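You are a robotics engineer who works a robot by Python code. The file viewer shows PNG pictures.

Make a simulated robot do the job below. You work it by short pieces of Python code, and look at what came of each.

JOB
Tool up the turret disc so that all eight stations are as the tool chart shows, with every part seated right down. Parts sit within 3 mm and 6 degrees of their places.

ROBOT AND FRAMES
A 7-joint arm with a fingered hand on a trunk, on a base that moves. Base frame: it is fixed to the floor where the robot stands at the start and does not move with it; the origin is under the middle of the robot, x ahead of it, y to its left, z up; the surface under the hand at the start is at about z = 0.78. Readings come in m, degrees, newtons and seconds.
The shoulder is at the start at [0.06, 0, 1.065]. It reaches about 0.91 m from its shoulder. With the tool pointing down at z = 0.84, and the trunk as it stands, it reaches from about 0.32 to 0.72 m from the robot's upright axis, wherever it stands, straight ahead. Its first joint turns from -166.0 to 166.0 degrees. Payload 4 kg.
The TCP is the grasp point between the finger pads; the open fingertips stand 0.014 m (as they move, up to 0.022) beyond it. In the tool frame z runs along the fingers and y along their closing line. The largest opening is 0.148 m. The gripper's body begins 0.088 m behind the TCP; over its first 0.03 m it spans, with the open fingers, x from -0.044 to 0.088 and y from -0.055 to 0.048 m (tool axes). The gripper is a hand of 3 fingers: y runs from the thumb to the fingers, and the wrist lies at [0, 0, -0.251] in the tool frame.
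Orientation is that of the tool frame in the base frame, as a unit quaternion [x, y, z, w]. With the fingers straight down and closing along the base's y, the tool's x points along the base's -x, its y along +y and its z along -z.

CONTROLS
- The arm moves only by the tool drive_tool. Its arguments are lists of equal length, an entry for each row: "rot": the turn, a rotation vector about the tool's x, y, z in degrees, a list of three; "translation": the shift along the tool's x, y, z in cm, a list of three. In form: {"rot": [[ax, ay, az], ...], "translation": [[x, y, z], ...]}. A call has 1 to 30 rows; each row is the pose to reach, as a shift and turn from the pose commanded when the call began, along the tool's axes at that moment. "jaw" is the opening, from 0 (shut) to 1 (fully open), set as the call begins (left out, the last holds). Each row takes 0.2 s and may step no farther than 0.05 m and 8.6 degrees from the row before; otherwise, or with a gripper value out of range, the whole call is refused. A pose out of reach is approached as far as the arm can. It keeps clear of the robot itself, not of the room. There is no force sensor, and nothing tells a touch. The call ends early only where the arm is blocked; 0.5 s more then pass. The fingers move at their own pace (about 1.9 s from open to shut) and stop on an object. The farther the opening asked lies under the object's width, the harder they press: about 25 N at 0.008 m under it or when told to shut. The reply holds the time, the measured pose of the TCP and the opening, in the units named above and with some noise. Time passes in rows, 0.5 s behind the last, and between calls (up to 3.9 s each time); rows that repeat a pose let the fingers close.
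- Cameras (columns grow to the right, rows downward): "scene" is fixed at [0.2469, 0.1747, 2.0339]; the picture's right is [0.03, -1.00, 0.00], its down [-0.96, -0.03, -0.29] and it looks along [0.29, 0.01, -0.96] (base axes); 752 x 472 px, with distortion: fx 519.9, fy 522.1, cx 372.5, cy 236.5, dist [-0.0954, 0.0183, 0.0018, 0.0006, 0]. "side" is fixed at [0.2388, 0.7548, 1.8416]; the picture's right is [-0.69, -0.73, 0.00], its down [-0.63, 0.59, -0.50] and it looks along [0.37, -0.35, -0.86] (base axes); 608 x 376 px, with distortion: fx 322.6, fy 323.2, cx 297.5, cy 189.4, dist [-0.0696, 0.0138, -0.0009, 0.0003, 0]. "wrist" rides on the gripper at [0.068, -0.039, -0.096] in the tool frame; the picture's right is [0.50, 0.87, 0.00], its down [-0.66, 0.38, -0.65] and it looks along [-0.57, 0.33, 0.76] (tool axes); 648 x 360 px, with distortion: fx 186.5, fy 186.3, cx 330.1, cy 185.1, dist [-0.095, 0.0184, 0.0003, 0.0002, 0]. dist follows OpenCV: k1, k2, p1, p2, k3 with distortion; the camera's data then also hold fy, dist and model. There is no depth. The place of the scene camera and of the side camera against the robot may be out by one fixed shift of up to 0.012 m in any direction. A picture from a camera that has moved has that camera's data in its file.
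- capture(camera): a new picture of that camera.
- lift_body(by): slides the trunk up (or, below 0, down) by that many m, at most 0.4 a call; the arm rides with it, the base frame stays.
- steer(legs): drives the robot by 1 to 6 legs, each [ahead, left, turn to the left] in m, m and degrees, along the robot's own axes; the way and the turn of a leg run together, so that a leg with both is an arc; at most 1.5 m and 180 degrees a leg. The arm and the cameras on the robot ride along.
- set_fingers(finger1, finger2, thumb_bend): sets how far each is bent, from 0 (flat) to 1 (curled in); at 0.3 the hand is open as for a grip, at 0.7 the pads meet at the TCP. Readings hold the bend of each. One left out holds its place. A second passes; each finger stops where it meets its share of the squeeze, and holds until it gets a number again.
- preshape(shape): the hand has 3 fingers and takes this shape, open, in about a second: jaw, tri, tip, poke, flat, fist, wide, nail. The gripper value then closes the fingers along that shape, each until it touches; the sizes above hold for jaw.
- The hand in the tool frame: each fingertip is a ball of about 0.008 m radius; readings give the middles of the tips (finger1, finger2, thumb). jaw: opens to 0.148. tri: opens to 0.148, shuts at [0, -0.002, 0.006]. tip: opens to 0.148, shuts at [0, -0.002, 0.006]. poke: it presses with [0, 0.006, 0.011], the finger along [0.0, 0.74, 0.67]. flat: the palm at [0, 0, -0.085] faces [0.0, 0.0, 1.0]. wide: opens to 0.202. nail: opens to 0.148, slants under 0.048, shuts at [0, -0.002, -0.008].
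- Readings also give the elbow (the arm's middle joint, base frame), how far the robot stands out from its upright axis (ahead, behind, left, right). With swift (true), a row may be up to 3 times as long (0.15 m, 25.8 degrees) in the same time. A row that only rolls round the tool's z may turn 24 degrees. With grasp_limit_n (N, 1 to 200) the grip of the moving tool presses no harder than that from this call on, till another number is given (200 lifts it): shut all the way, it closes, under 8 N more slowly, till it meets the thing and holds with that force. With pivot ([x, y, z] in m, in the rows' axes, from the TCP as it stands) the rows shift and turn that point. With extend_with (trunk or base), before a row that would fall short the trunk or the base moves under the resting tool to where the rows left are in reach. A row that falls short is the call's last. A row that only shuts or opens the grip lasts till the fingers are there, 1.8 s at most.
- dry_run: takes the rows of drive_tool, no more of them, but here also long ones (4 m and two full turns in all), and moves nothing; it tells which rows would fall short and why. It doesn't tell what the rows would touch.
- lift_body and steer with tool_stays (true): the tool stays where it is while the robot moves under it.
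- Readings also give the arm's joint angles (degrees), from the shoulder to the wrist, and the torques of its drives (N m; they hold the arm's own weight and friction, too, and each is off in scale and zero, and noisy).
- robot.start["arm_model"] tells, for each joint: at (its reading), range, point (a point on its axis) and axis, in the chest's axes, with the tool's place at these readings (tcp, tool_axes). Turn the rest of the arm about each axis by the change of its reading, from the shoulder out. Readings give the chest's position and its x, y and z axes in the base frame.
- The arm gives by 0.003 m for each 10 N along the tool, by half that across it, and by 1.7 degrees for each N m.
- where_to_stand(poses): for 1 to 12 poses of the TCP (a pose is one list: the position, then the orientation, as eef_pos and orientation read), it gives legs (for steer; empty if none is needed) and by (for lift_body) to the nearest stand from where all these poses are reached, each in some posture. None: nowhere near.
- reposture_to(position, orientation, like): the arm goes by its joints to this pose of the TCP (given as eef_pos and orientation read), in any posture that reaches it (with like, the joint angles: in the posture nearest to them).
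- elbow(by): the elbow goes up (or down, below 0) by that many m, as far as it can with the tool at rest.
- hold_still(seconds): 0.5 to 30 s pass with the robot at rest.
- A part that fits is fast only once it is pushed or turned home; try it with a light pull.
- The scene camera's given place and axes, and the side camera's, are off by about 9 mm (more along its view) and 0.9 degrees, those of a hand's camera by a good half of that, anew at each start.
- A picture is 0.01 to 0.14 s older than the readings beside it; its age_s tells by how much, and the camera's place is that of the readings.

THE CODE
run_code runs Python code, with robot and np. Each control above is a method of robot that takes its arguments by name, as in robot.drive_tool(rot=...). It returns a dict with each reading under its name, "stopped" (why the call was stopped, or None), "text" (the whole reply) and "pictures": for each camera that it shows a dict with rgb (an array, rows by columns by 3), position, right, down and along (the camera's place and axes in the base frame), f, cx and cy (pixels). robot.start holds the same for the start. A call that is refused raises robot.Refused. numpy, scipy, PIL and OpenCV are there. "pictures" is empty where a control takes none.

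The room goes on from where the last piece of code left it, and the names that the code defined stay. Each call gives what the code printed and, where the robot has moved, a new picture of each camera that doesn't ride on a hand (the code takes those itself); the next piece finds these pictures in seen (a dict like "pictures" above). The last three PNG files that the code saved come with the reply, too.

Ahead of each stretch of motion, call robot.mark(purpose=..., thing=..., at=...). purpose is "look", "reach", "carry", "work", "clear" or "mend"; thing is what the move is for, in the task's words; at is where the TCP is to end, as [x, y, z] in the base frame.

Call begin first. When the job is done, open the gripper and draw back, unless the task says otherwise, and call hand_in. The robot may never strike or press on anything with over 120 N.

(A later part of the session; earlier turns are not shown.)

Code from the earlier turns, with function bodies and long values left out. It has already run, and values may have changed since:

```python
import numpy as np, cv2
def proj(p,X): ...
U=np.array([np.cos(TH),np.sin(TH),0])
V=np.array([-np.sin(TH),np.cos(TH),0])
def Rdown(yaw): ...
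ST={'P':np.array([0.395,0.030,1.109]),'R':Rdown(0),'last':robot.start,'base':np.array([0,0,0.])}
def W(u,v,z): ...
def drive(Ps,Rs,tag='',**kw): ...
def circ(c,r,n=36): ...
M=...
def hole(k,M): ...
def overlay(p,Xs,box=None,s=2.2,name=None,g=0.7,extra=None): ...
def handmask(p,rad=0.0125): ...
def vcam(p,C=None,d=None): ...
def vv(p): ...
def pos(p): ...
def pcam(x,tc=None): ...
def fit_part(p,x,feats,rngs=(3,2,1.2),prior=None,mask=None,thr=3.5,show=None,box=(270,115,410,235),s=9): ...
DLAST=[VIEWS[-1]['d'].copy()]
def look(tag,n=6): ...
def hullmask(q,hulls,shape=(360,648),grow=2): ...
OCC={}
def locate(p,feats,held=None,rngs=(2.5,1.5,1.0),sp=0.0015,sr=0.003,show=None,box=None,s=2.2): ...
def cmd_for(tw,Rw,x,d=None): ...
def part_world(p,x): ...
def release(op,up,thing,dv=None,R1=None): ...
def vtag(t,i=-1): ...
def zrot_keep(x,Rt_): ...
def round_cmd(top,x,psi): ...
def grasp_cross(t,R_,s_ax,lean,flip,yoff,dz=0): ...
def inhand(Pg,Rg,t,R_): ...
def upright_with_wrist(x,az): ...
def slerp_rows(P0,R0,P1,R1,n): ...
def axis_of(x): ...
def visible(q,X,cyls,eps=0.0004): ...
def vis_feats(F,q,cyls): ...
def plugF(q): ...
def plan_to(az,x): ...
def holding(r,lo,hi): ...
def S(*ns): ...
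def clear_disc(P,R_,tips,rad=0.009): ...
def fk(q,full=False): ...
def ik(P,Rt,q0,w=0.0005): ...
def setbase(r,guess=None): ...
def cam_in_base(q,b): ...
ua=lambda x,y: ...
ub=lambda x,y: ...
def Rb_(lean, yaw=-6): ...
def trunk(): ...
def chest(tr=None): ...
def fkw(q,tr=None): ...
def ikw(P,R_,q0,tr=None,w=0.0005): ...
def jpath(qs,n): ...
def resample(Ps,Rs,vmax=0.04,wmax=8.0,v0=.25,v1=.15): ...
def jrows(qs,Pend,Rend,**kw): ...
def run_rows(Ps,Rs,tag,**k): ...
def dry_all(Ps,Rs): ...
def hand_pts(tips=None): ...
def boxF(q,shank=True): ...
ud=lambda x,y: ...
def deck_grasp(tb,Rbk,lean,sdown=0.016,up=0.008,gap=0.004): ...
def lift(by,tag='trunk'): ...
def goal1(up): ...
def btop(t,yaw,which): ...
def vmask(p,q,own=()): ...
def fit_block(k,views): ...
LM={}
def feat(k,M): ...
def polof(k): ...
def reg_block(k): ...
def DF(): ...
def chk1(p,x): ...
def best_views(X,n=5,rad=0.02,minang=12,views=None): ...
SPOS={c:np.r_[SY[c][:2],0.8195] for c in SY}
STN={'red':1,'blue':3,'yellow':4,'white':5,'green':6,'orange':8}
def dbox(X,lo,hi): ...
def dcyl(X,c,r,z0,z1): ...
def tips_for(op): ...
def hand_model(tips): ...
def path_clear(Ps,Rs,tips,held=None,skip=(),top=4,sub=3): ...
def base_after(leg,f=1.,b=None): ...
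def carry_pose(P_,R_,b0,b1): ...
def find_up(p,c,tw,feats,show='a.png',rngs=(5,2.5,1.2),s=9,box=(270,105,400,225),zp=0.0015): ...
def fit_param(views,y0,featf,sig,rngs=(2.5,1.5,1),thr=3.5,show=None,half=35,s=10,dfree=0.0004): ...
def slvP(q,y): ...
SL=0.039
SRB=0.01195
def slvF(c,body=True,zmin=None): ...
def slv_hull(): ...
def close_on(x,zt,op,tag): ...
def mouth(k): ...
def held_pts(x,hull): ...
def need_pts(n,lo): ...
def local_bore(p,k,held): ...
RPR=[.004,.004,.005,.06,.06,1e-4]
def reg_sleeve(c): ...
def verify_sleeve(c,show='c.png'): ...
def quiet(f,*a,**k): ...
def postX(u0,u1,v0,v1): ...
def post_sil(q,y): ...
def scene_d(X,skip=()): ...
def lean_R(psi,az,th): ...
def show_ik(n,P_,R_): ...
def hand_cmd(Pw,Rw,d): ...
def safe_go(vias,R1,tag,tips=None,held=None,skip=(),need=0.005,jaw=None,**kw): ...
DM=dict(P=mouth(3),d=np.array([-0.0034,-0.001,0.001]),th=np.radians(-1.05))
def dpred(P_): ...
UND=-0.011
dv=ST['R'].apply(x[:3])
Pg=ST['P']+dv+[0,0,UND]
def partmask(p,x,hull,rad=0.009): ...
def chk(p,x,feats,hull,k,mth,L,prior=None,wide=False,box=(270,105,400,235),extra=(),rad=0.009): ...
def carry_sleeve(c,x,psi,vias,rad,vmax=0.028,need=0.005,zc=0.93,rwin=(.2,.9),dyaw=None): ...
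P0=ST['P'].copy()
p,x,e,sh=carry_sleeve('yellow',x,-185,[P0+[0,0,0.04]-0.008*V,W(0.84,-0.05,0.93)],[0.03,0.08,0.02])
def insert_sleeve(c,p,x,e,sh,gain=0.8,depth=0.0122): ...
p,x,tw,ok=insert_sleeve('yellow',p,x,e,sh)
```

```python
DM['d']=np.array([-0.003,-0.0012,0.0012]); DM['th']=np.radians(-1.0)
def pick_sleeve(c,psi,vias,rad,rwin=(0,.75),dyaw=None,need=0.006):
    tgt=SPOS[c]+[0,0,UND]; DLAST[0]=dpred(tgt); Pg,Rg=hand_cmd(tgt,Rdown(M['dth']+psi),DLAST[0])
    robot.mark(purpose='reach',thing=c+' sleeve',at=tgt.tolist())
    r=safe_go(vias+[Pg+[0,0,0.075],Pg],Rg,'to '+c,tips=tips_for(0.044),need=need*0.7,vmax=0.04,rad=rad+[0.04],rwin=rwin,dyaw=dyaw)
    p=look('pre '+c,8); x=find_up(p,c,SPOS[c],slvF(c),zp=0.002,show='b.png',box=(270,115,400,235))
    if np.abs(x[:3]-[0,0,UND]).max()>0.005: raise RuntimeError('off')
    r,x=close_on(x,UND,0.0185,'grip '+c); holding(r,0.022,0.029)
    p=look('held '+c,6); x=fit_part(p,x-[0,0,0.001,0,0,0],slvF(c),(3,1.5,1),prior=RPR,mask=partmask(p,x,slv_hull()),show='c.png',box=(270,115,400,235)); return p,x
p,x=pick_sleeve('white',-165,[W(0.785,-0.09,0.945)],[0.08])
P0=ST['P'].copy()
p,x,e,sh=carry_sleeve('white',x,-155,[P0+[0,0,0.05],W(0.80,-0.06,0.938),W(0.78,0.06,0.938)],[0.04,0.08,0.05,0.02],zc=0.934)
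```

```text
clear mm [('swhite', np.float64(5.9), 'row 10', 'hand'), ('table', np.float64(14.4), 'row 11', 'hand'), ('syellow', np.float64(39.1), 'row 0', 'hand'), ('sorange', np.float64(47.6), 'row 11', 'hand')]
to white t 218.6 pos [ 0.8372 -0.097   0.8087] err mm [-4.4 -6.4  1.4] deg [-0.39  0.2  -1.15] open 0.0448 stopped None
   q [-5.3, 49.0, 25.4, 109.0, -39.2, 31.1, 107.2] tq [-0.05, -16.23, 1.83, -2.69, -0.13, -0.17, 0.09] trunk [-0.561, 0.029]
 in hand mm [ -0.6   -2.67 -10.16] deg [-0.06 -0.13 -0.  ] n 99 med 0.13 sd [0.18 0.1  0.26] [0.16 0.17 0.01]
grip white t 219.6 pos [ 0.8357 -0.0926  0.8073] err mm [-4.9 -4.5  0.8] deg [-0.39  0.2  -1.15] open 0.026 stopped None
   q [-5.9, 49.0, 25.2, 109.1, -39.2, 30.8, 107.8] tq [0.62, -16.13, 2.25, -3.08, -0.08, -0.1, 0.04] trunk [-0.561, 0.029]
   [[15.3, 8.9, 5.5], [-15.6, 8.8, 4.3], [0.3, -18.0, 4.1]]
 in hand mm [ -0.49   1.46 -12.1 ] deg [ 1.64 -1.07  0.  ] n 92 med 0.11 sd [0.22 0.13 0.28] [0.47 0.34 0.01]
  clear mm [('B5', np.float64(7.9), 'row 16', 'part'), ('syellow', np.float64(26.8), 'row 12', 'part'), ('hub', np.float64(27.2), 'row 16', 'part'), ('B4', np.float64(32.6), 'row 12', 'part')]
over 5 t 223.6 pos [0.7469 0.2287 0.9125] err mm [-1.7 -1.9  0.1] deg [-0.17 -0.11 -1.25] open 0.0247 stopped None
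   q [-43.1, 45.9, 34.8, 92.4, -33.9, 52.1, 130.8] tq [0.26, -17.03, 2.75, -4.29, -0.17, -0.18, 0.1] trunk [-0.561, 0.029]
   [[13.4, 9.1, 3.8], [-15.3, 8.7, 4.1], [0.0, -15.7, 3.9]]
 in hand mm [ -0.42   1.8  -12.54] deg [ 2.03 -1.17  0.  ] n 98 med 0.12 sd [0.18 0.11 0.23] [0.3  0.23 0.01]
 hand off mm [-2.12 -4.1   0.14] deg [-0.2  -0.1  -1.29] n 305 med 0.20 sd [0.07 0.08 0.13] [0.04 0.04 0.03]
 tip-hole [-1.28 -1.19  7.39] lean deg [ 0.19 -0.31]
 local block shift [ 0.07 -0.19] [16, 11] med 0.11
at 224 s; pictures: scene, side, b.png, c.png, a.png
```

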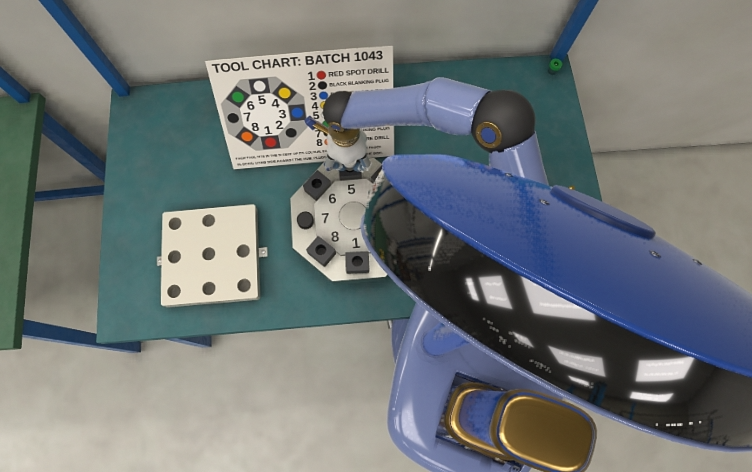

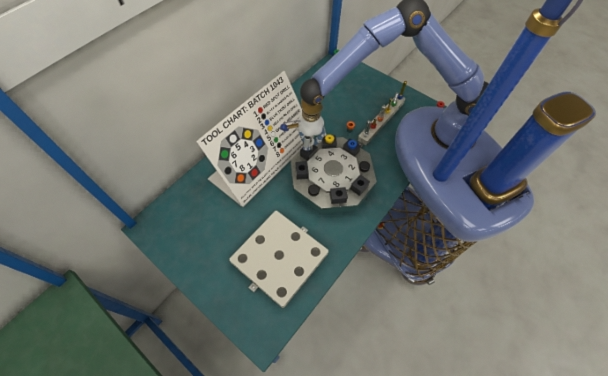

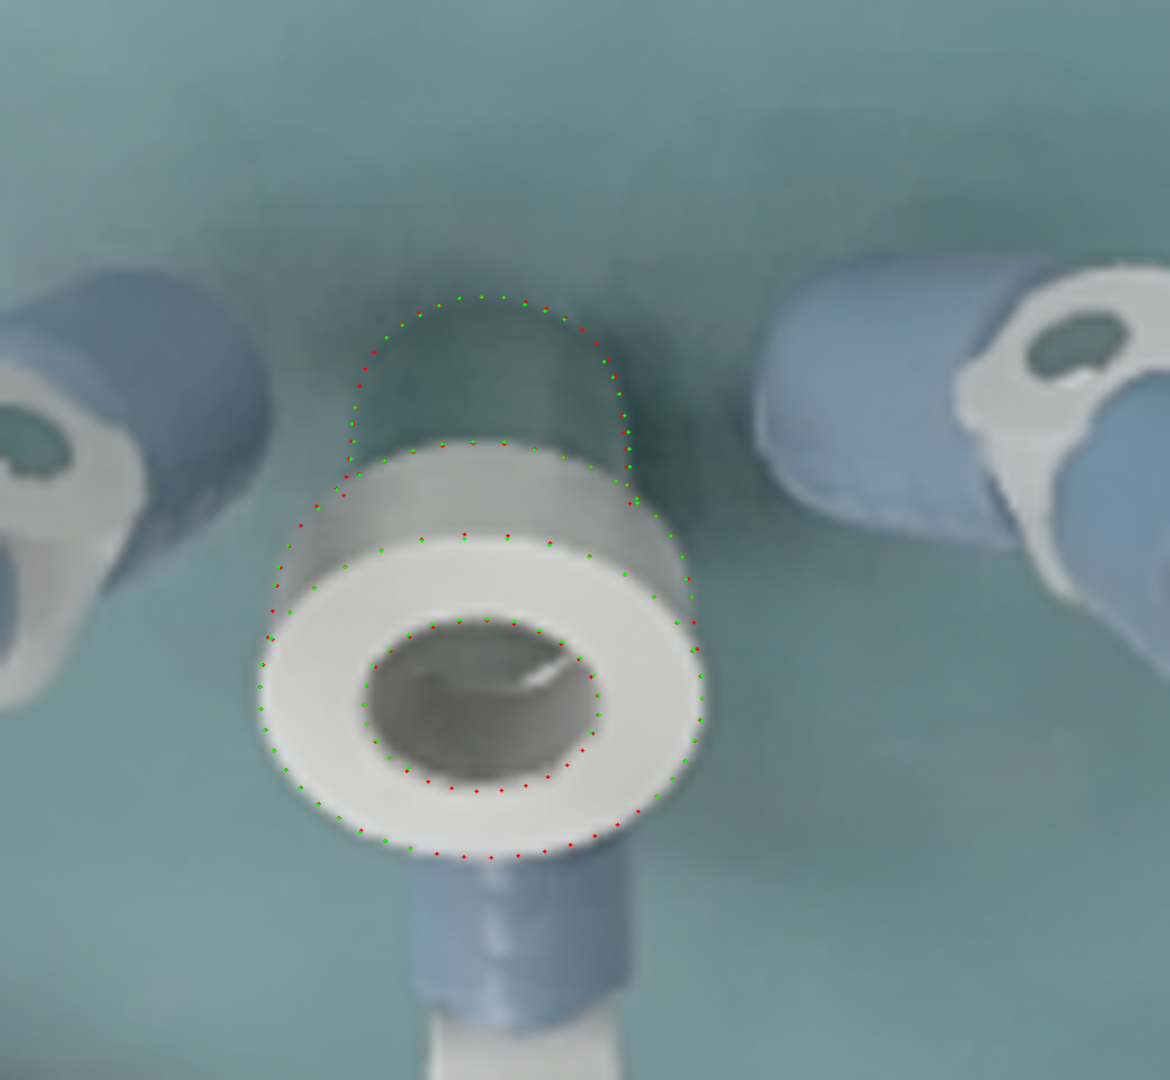

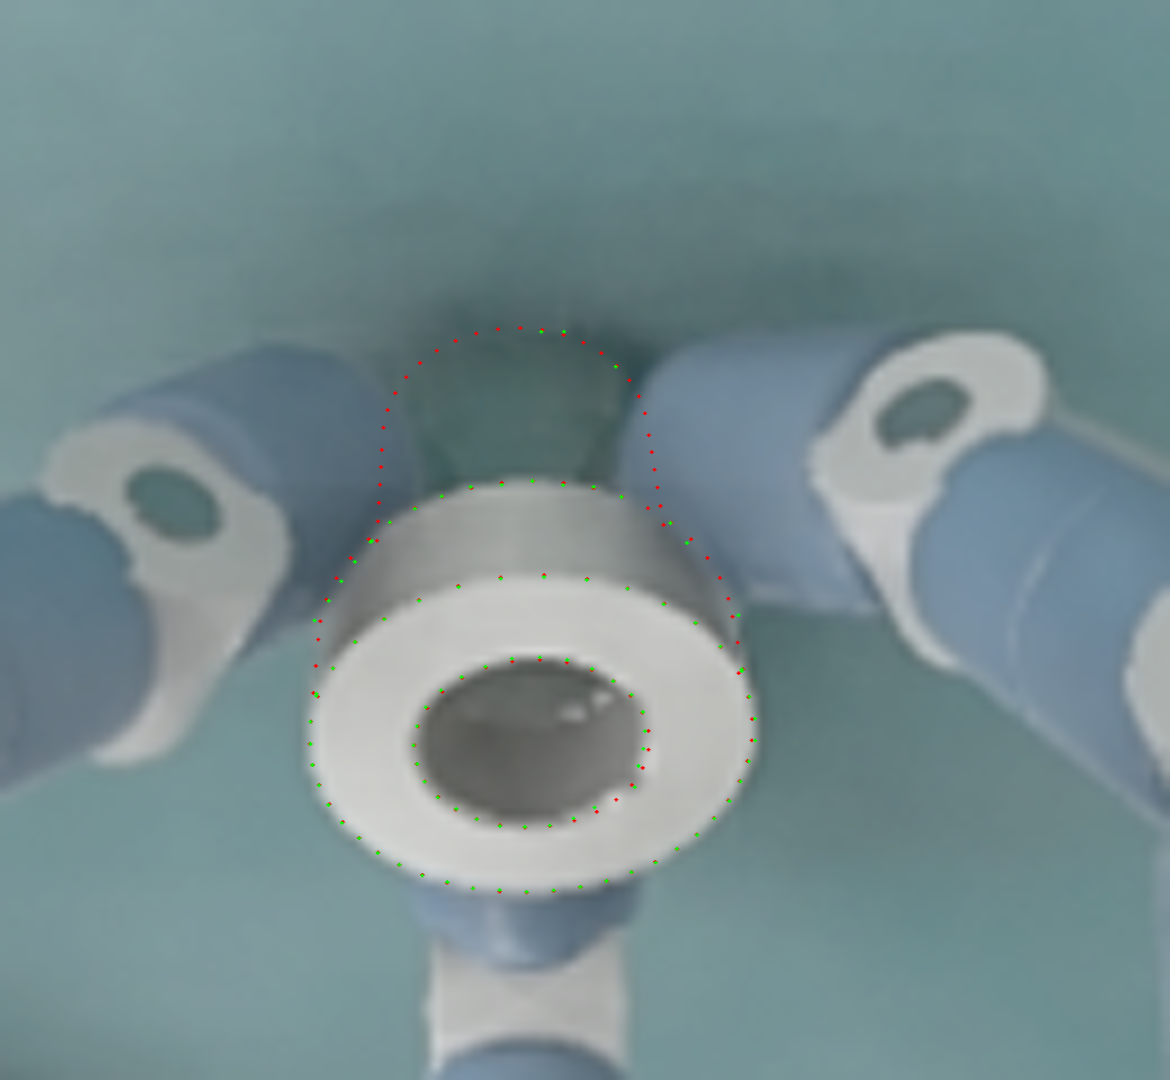

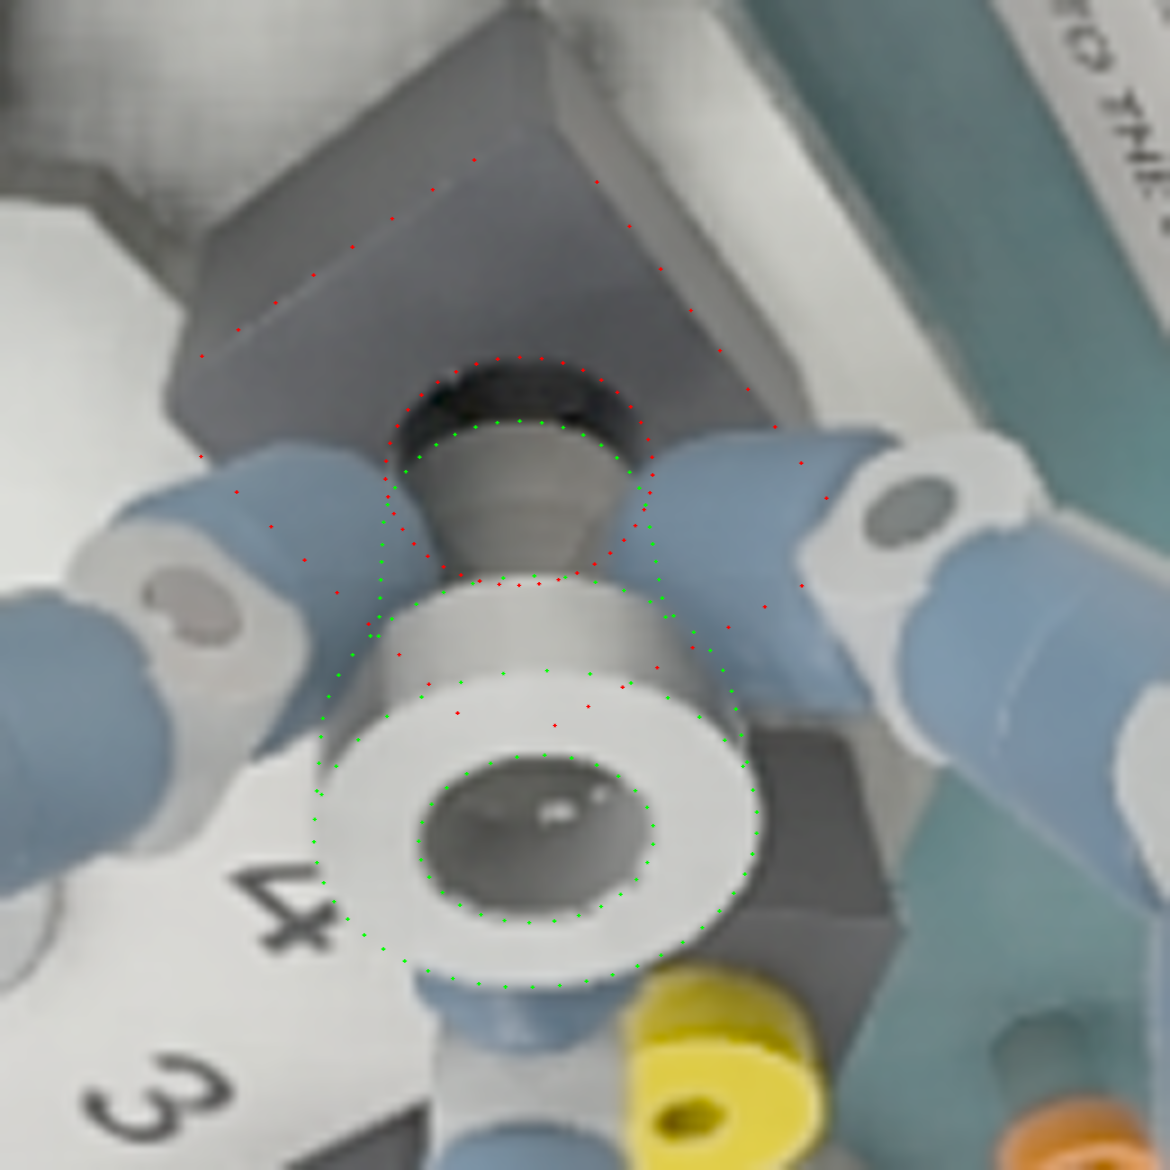

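```python
p,x,tw,ok=insert_sleeve('white',p,x,e,sh,depth=0.0115); print(ok)
```

```text
enter 5 t 224.9 pos [0.7493 0.2293 0.9022] err mm [-0.6 -2.5  2.7] deg [-0.24  0.1  -0.64] open 0.0249 stopped None
   q [-44.0, 47.4, 34.0, 91.4, -34.6, 51.8, 130.7] tq [-0.01, -13.55, 1.86, -2.94, -0.1, -0.71, 0.1] trunk [-0.561, 0.029]
 in hand mm [ -2.25   2.79 -13.07] deg [3.04 1.65 0.  ] n 88 med 0.14 sd [0.28 0.16 0.34] [0.47 0.45 0.01]
 hand off mm [-1.48 -3.49  3.66] deg [-0.29 -0.07 -0.82] n 290 med 0.20 sd [0.07 0.09 0.13] [0.04 0.04 0.03]
 tip-hole [ 0.93  0.17 -1.4 ] lean deg [-1.82 -2.26]
False
at 225 s; pictures: scene, side, a.png
```

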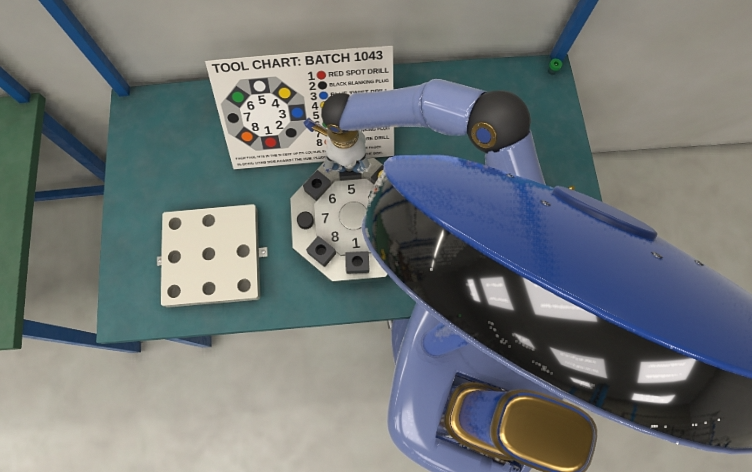

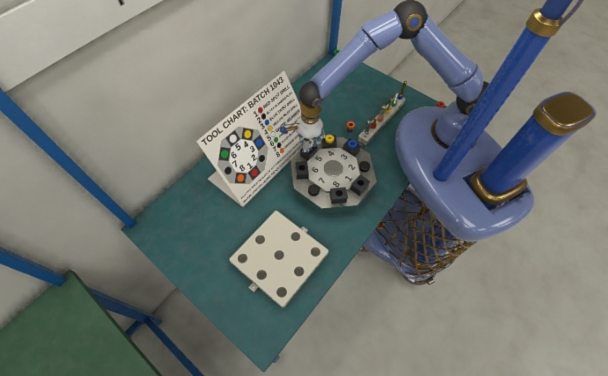

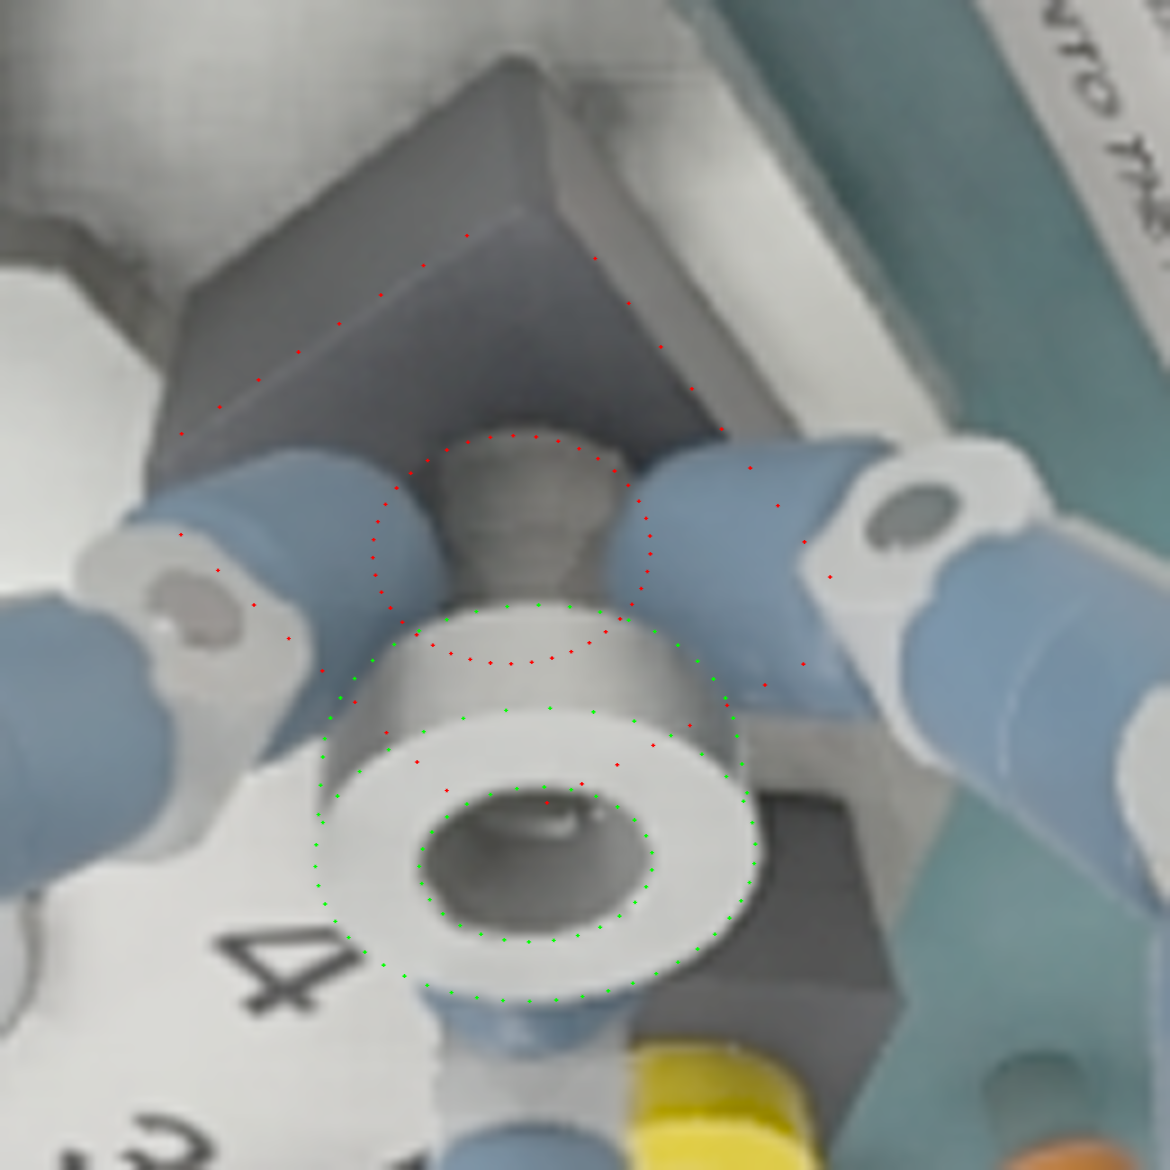

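```python
x5,e,hm=chk(p,x,slvF('white'),slv_hull(),5,mouth(5),SL,prior=[.003,.003,.003,.05,.05,1e-4],box=(295,135,365,205))
tw,Rw=part_world(p,x5); q=vv(p)
overlay(q,[LM['k5'][0]],box=(300,140,356,176),s=22,name='b.png',g=.4,extra=proj(q,tw+Rw.apply(circ([0,0,-SL],SRB,40)[0])))
p0=vtag('over 5s'); t0,R0=part_world(p0,p0['x'])
overlay(vv(p0),[LM['k5'][0]],box=(300,135,356,171),s=22,name='c.png',g=.4,extra=proj(vv(p0),t0+R0.apply(circ([0,0,-SL],SRB,40)[0])))
print(mouth(5)-hole(5,M), vcam(p)['position']-mouth(5))
```

```text
in hand mm [ -2.24   2.81 -13.07] deg [2.82 1.86 0.  ] n 100 med 0.15 sd [0.19 0.12 0.25] [0.32 0.25 0.01]
 hand off mm [-1.47 -3.46  3.66] deg [-0.3  -0.07 -0.8 ] n 291 med 0.20 sd [0.07 0.08 0.13] [0.04 0.04 0.03]
 tip-hole [ 1.15  0.14 -1.38] lean deg [-2.11 -2.18]
[-0.0001 -0.0005  0.034 ] [0.0378 0.078  0.1229]
at 225 s; pictures: a.png, b.png, c.png
```

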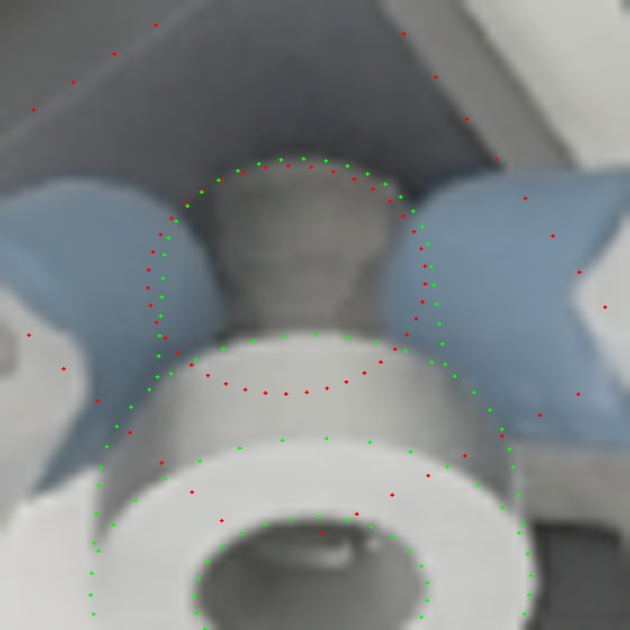

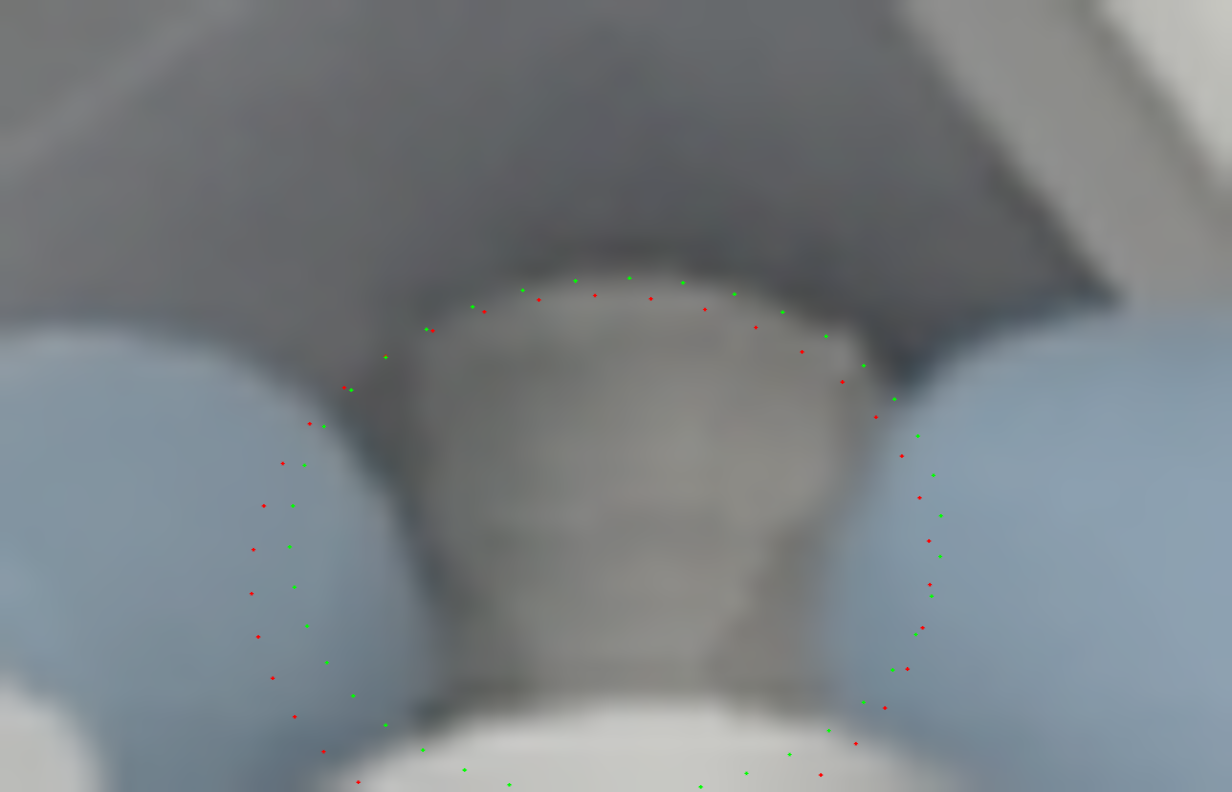

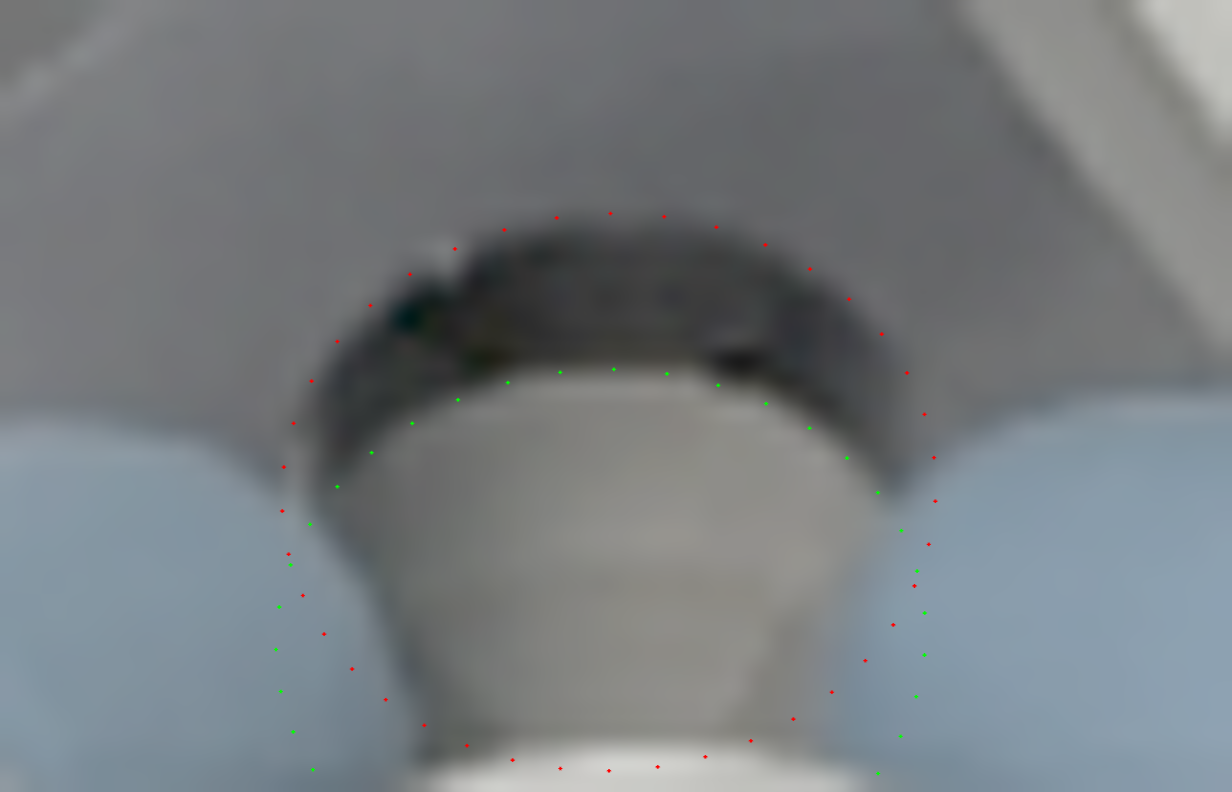

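```python
robot.mark(purpose='mend',thing='white sleeve caught on the rim of block 5',at=(mouth(5)+[0,0,0.015]).tolist())
P0=ST['P'].copy(); r=drive([P0+[0,0,0.004],P0+[-0.0008,-0.0006,0.0065]],[ST['R']]*2,'ease 5')
DLAST[0][2]=0.0005
p=look('ease 5s',10); x,e,hm=chk(p,x5,slvF('white'),slv_hull(),5,mouth(5),SL,prior=[.003,.003,.003,.05,.05,1e-4],box=(295,135,365,205)); sh=local_bore(p,5,hm)
tw,Rw=part_world(p,x); overlay(vv(p),[LM['k5'][0]],box=(300,140,356,176),s=22,name='b.png',g=.4,extra=proj(vv(p),tw+Rw.apply(circ([0,0,-SL],SRB,40)[0])));
```

```text
ease 5 t 225.8 pos [0.7478 0.228  0.9062] err mm [-1.3 -3.2  0.2] deg [-0.49  0.14 -0.76] open 0.025 stopped None
   q [-43.9, 46.8, 34.1, 91.7, -34.2, 52.1, 130.5] tq [0.15, -16.94, 2.9, -4.86, -0.05, -0.03, 0.01] trunk [-0.561, 0.029]
 in hand mm [ -1.16   1.98 -12.59] deg [ 2.18 -0.25  0.  ] n 94 med 0.13 sd [0.19 0.11 0.24] [0.38 0.26 0.01]
 hand off mm [-1.54 -3.37 -0.09] deg [-0.4   0.04 -0.81] n 294 med 0.18 sd [0.07 0.08 0.12] [0.04 0.04 0.03]
 tip-hole [-0.26 -0.28  0.82] lean deg [-0.55 -0.42]
 local block shift [ 0.06 -0.05] [0, 6] med 0.02
at 226 s; pictures: scene, side, a.png, b.png
```

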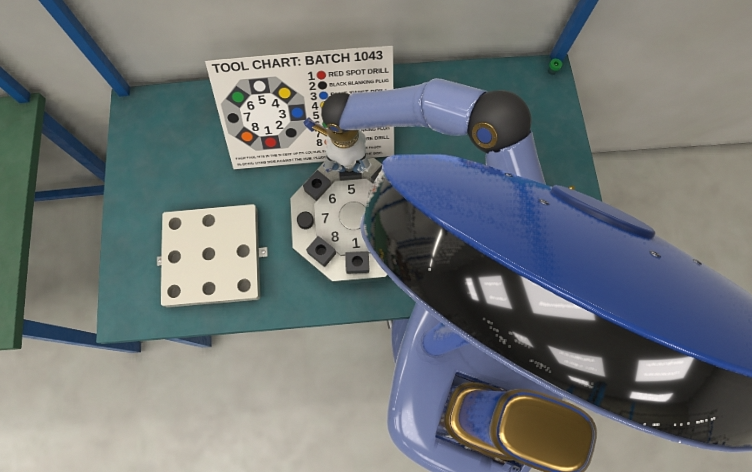

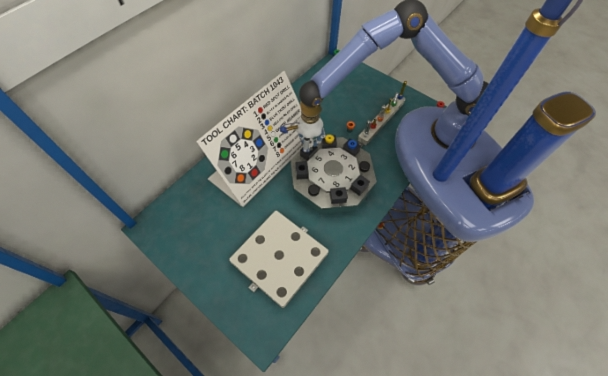

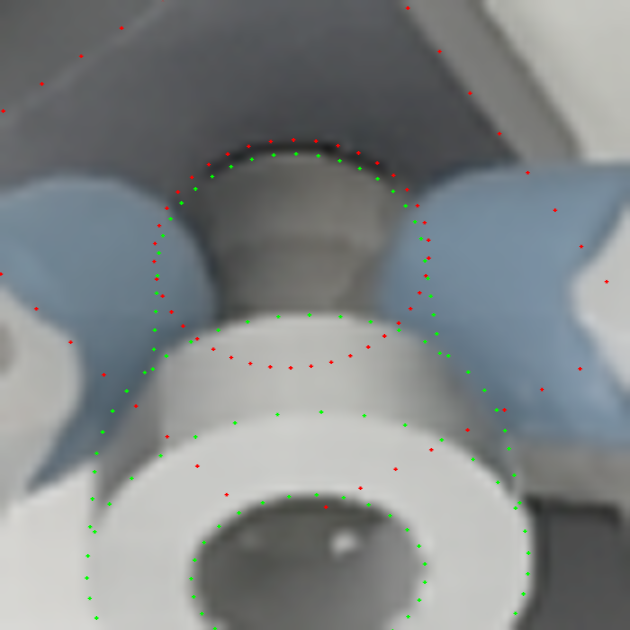

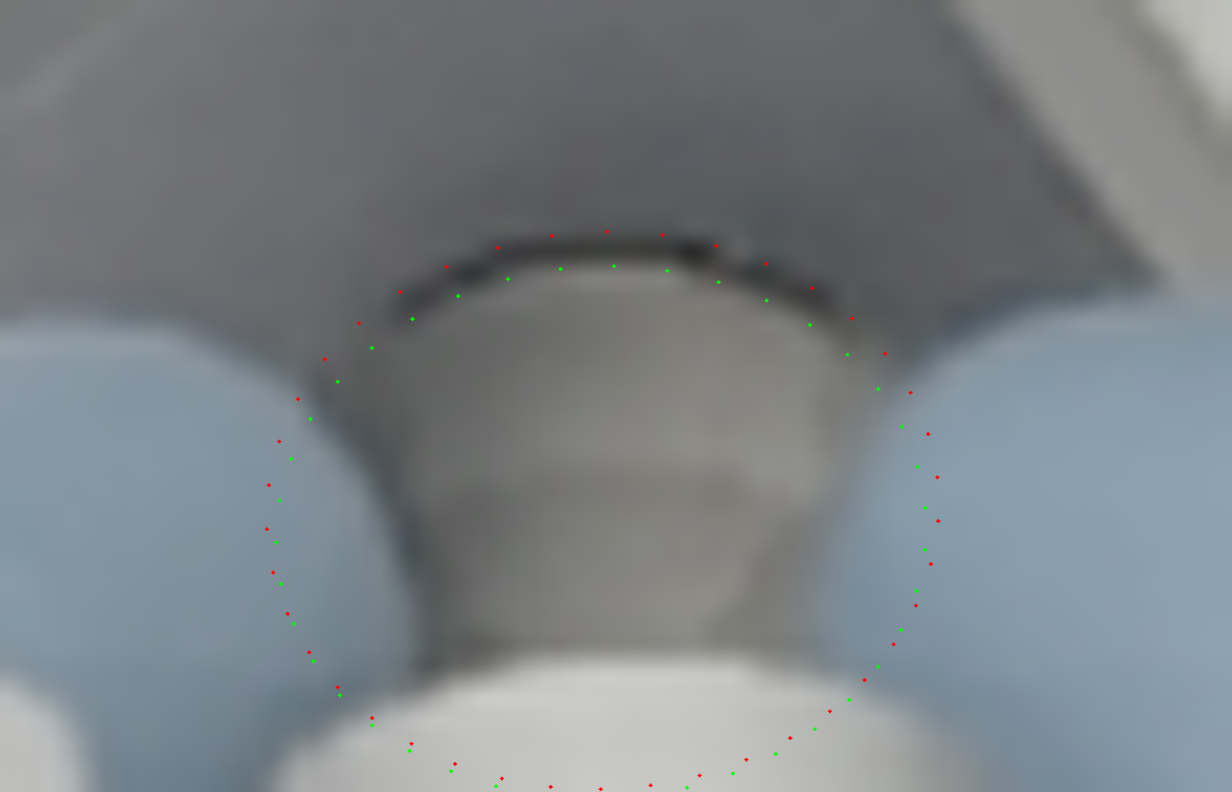

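```python
def finish_sleeve(c,e,depth=0.0115):
    k=STN[c]; dn=np.array([0,0,-1.])
    if depth+e[2]>0.001: r=drive([ST['P']+dn*(depth+e[2])*f for f in(.4,.8,1)],[ST['R']]*3,'deeper %d'%k)
    r=release(0.044,0.05,'%s sleeve in station %d'%(c,k)); return verify_sleeve(c)
robot.mark(purpose='carry',thing='white sleeve for station 5',at=(mouth(5)+[0,0,0.015]).tolist())
P0=ST['P'].copy(); r=drive([P0-[0,0,d] for d in(0.002,0.004,0.0065)],[ST['R']]*3,'enter 5')
p=look('enter 5s',8); x,e,hm=chk(p,x,slvF('white',body=False),slv_hull(),5,mouth(5),SL,prior=[.003,.003,.003,.03,.03,1e-4])
if e[2]<-0.004: p,tw=finish_sleeve('white',e)
```

```text
enter 5 t 226.8 pos [0.748  0.2286 0.8994] err mm [-1.1 -2.6 -0.1] deg [-0.49  0.14 -0.76] open 0.025 stopped None
   q [-44.2, 47.4, 33.7, 91.7, -34.5, 51.5, 130.7] tq [0.51, -17.62, 2.86, -4.73, -0.22, -0.41, 0.05] trunk [-0.561, 0.029]
 in hand mm [ -0.84   1.86 -12.93] deg [ 2.32 -0.28  0.  ] n 81 med 0.12 sd [0.29 0.17 0.36] [0.49 0.48 0.01]
 hand off mm [-1.39 -3.77  0.55] deg [-0.46  0.06 -0.85] n 299 med 0.18 sd [0.07 0.08 0.11] [0.04 0.03 0.03]
 tip-hole [ 0.02 -0.36 -4.69] lean deg [-0.45 -0.45]
deeper 5 t 227.9 pos [0.7486 0.2288 0.8932] err mm [-0.5 -2.4  0.5] deg [-0.49  0.14 -0.76] open 0.025 stopped None
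   q [-43.7, 48.6, 34.4, 91.8, -36.2, 51.1, 131.8] tq [0.67, -17.54, 3.11, -4.46, -0.21, -0.3, 0.04] trunk [-0.561, 0.029]
release t 230.1 pos [0.7491 0.2277 0.9419] err mm [ 0.  -3.5 -0.8] deg [-0.46  0.03 -0.65] open 0.0427 stopped None
   q [-42.5, 43.7, 36.5, 90.5, -32.4, 56.4, 129.1] tq [0.31, -15.76, 2.8, -4.85, -0.04, -0.03, 0.06] trunk [-0.561, 0.029]
 hand off mm [-0.72 -2.95  1.27] deg [-0.45  0.02 -0.79] n 274 med 0.15 sd [0.08 0.12 0.16] [0.06 0.05 0.03]
 in hand mm [-2.87 -0.43 54.31] deg [ 2.16 -0.98 -0.  ] n 93 med 0.15 sd [0.28 0.16 0.58] [0.22 0.22 0.01]
 sleeve white top - seat [-0.27 -0.57  0.21]
at 230 s; pictures: scene, side, a.png, c.png
```

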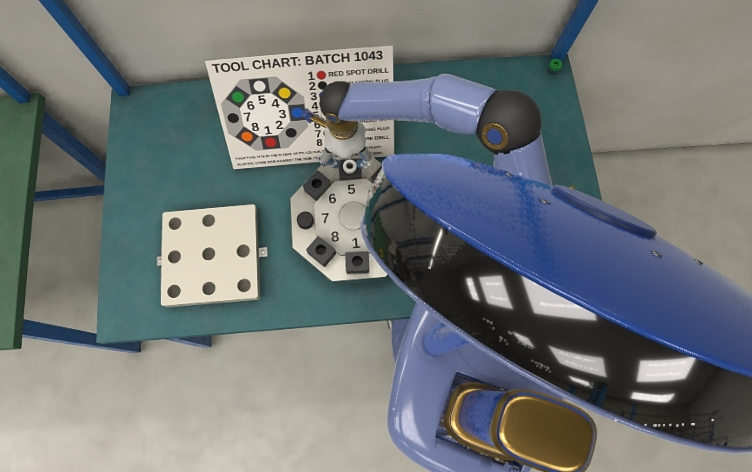

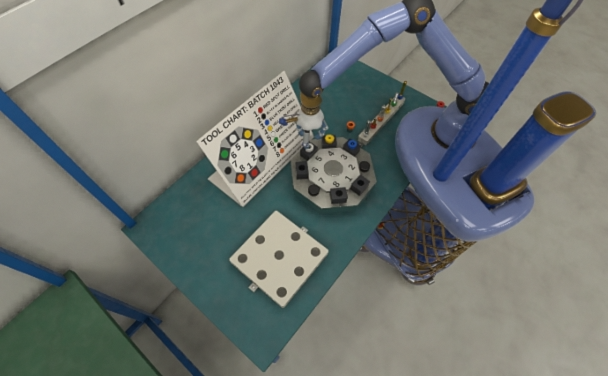

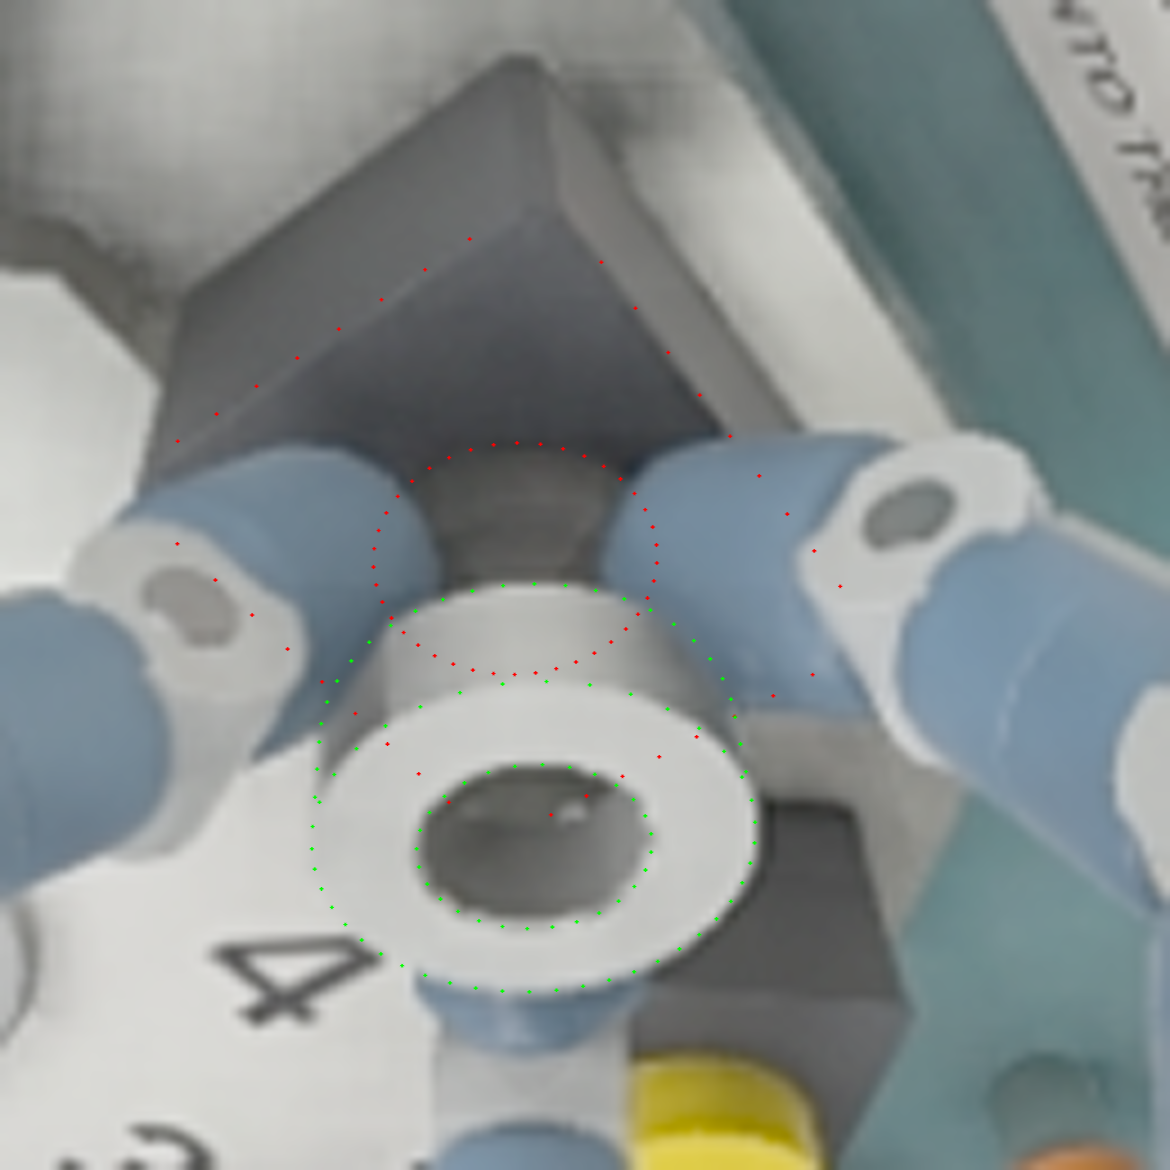

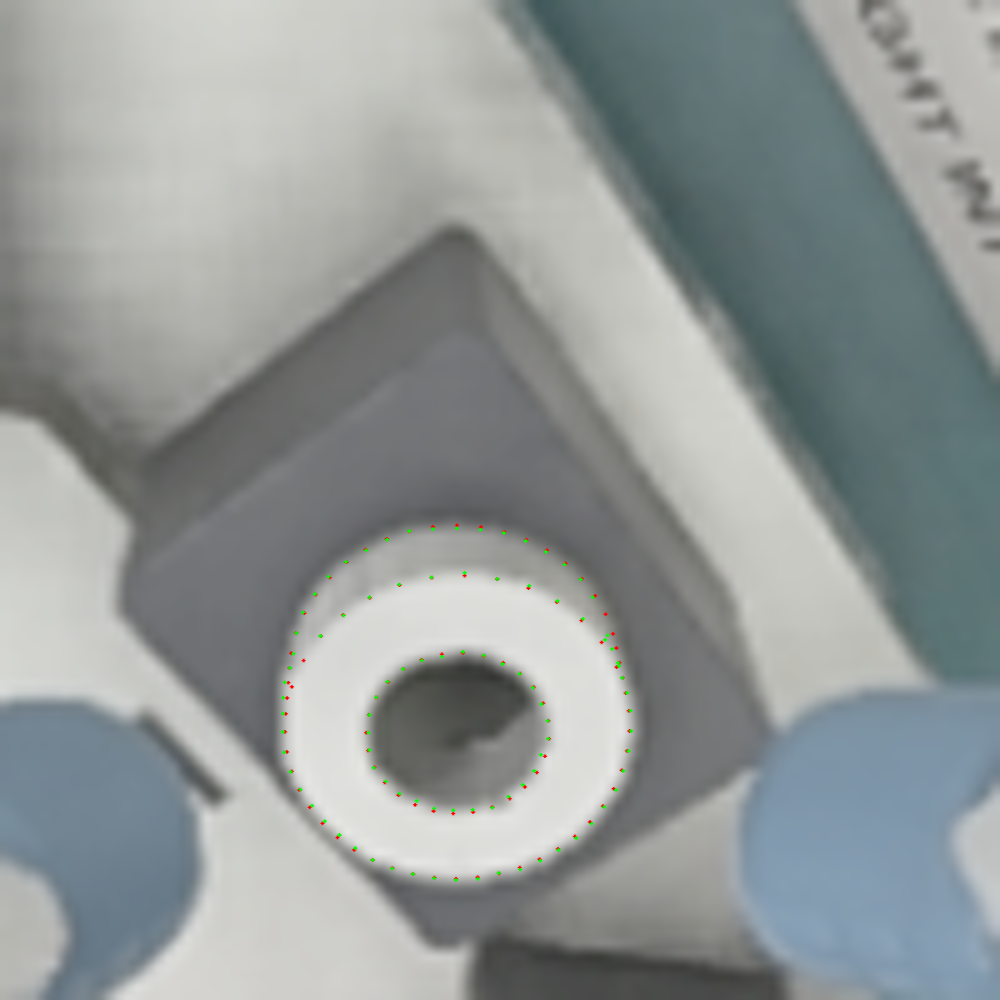

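```python
DM['d']=np.array([-0.003,-0.0018,0.0008]); DM['th']=np.radians(-0.95)
p,x=pick_sleeve('orange',-150,[W(0.755,-0.04,0.945)],[0.08])
P0=ST['P'].copy()
p,x,e,sh=carry_sleeve('orange',x,-140,[P0+[0,0,0.06]+0.004*U,W(0.725,-0.04,0.945),W(0.65,0.10,0.94)],[0.04,0.06,0.05,0.02],zc=0.93)
```

```text
clear mm [('sorange', np.float64(5.9), 'row 10', 'hand'), ('table', np.float64(14.4), 'row 11', 'hand'), ('twhite', np.float64(18.8), 'row 11', 'hand'), ('rack', np.float64(26.0), 'row 11', 'hand')]
to orange t 233.0 pos [ 0.7519 -0.0207  0.8079] err mm [-3.  -4.7  0.2] deg [-0.27  0.11 -1.16] open 0.0427 stopped None
   q [-18.1, 43.1, 23.6, 123.3, -45.4, 22.4, 113.6] tq [0.0, -13.63, 1.57, -2.02, -0.14, -0.18, 0.06] trunk [-0.561, 0.029]
 in hand mm [-0.02 -2.97 -9.31] deg [-0.17 -0.17  0.  ] n 97 med 0.16 sd [0.18 0.1  0.26] [0.18 0.17 0.01]
grip orange t 234.1 pos [ 0.7502 -0.0184  0.8065] err mm [-2.9 -4.8  0.5] deg [-0.27  0.11 -1.16] open 0.0236 stopped None
   q [-19.1, 43.3, 23.1, 123.4, -45.6, 21.9, 114.4] tq [0.52, -14.23, 1.59, -2.27, -0.1, -0.13, 0.05] trunk [-0.561, 0.029]
   [[15.4, 8.8, 4.3], [-14.8, 7.8, 5.1], [-0.7, -15.6, 3.3]]
 in hand mm [ -0.5    1.68 -12.63] deg [ 2.57 -0.1  -0.  ] n 89 med 0.15 sd [0.26 0.15 0.33] [0.42 0.45 0.01]
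  clear mm [('B8', np.float64(7.9), 'row 18', 'part'), ('twhite', np.float64(22.6), 'row 0', 'hand'), ('hub', np.float64(27.4), 'row 18', 'part'), ('sblue', np.float64(27.6), 'row 9', 'part')]
over 8 t 238.4 pos [0.5421 0.2847 0.9121] err mm [-0.1 -0.1 -0.2] deg [-0.15 -0.12 -0.82] open 0.0233 stopped None
   q [-61.4, 41.6, 40.8, 104.4, -37.9, 49.7, 145.9] tq [0.88, -15.46, 3.11, -3.96, -0.07, -0.15, 0.05] trunk [-0.561, 0.029]
   [[15.4, 8.8, 4.3], [-14.8, 7.8, 5.1], [0.6, -15.3, 5.5]]
 in hand mm [ -0.15   1.25 -12.66] deg [ 1.92 -0.37 -0.  ] n 103 med 0.10 sd [0.17 0.11 0.22] [0.28 0.22 0.01]
 hand off mm [-0.84 -0.66  0.55] deg [-0.2  -0.19 -0.84] n 235 med 0.18 sd [0.12 0.11 0.18] [0.05 0.06 0.04]
 tip-hole [-0.68 -0.47  7.77] lean deg [-0.49  0.61]
 local block shift [ 0.13 -0.02] [18, 9] med 0.10
at 238 s; pictures: scene, side, b.png, c.png, a.png
```

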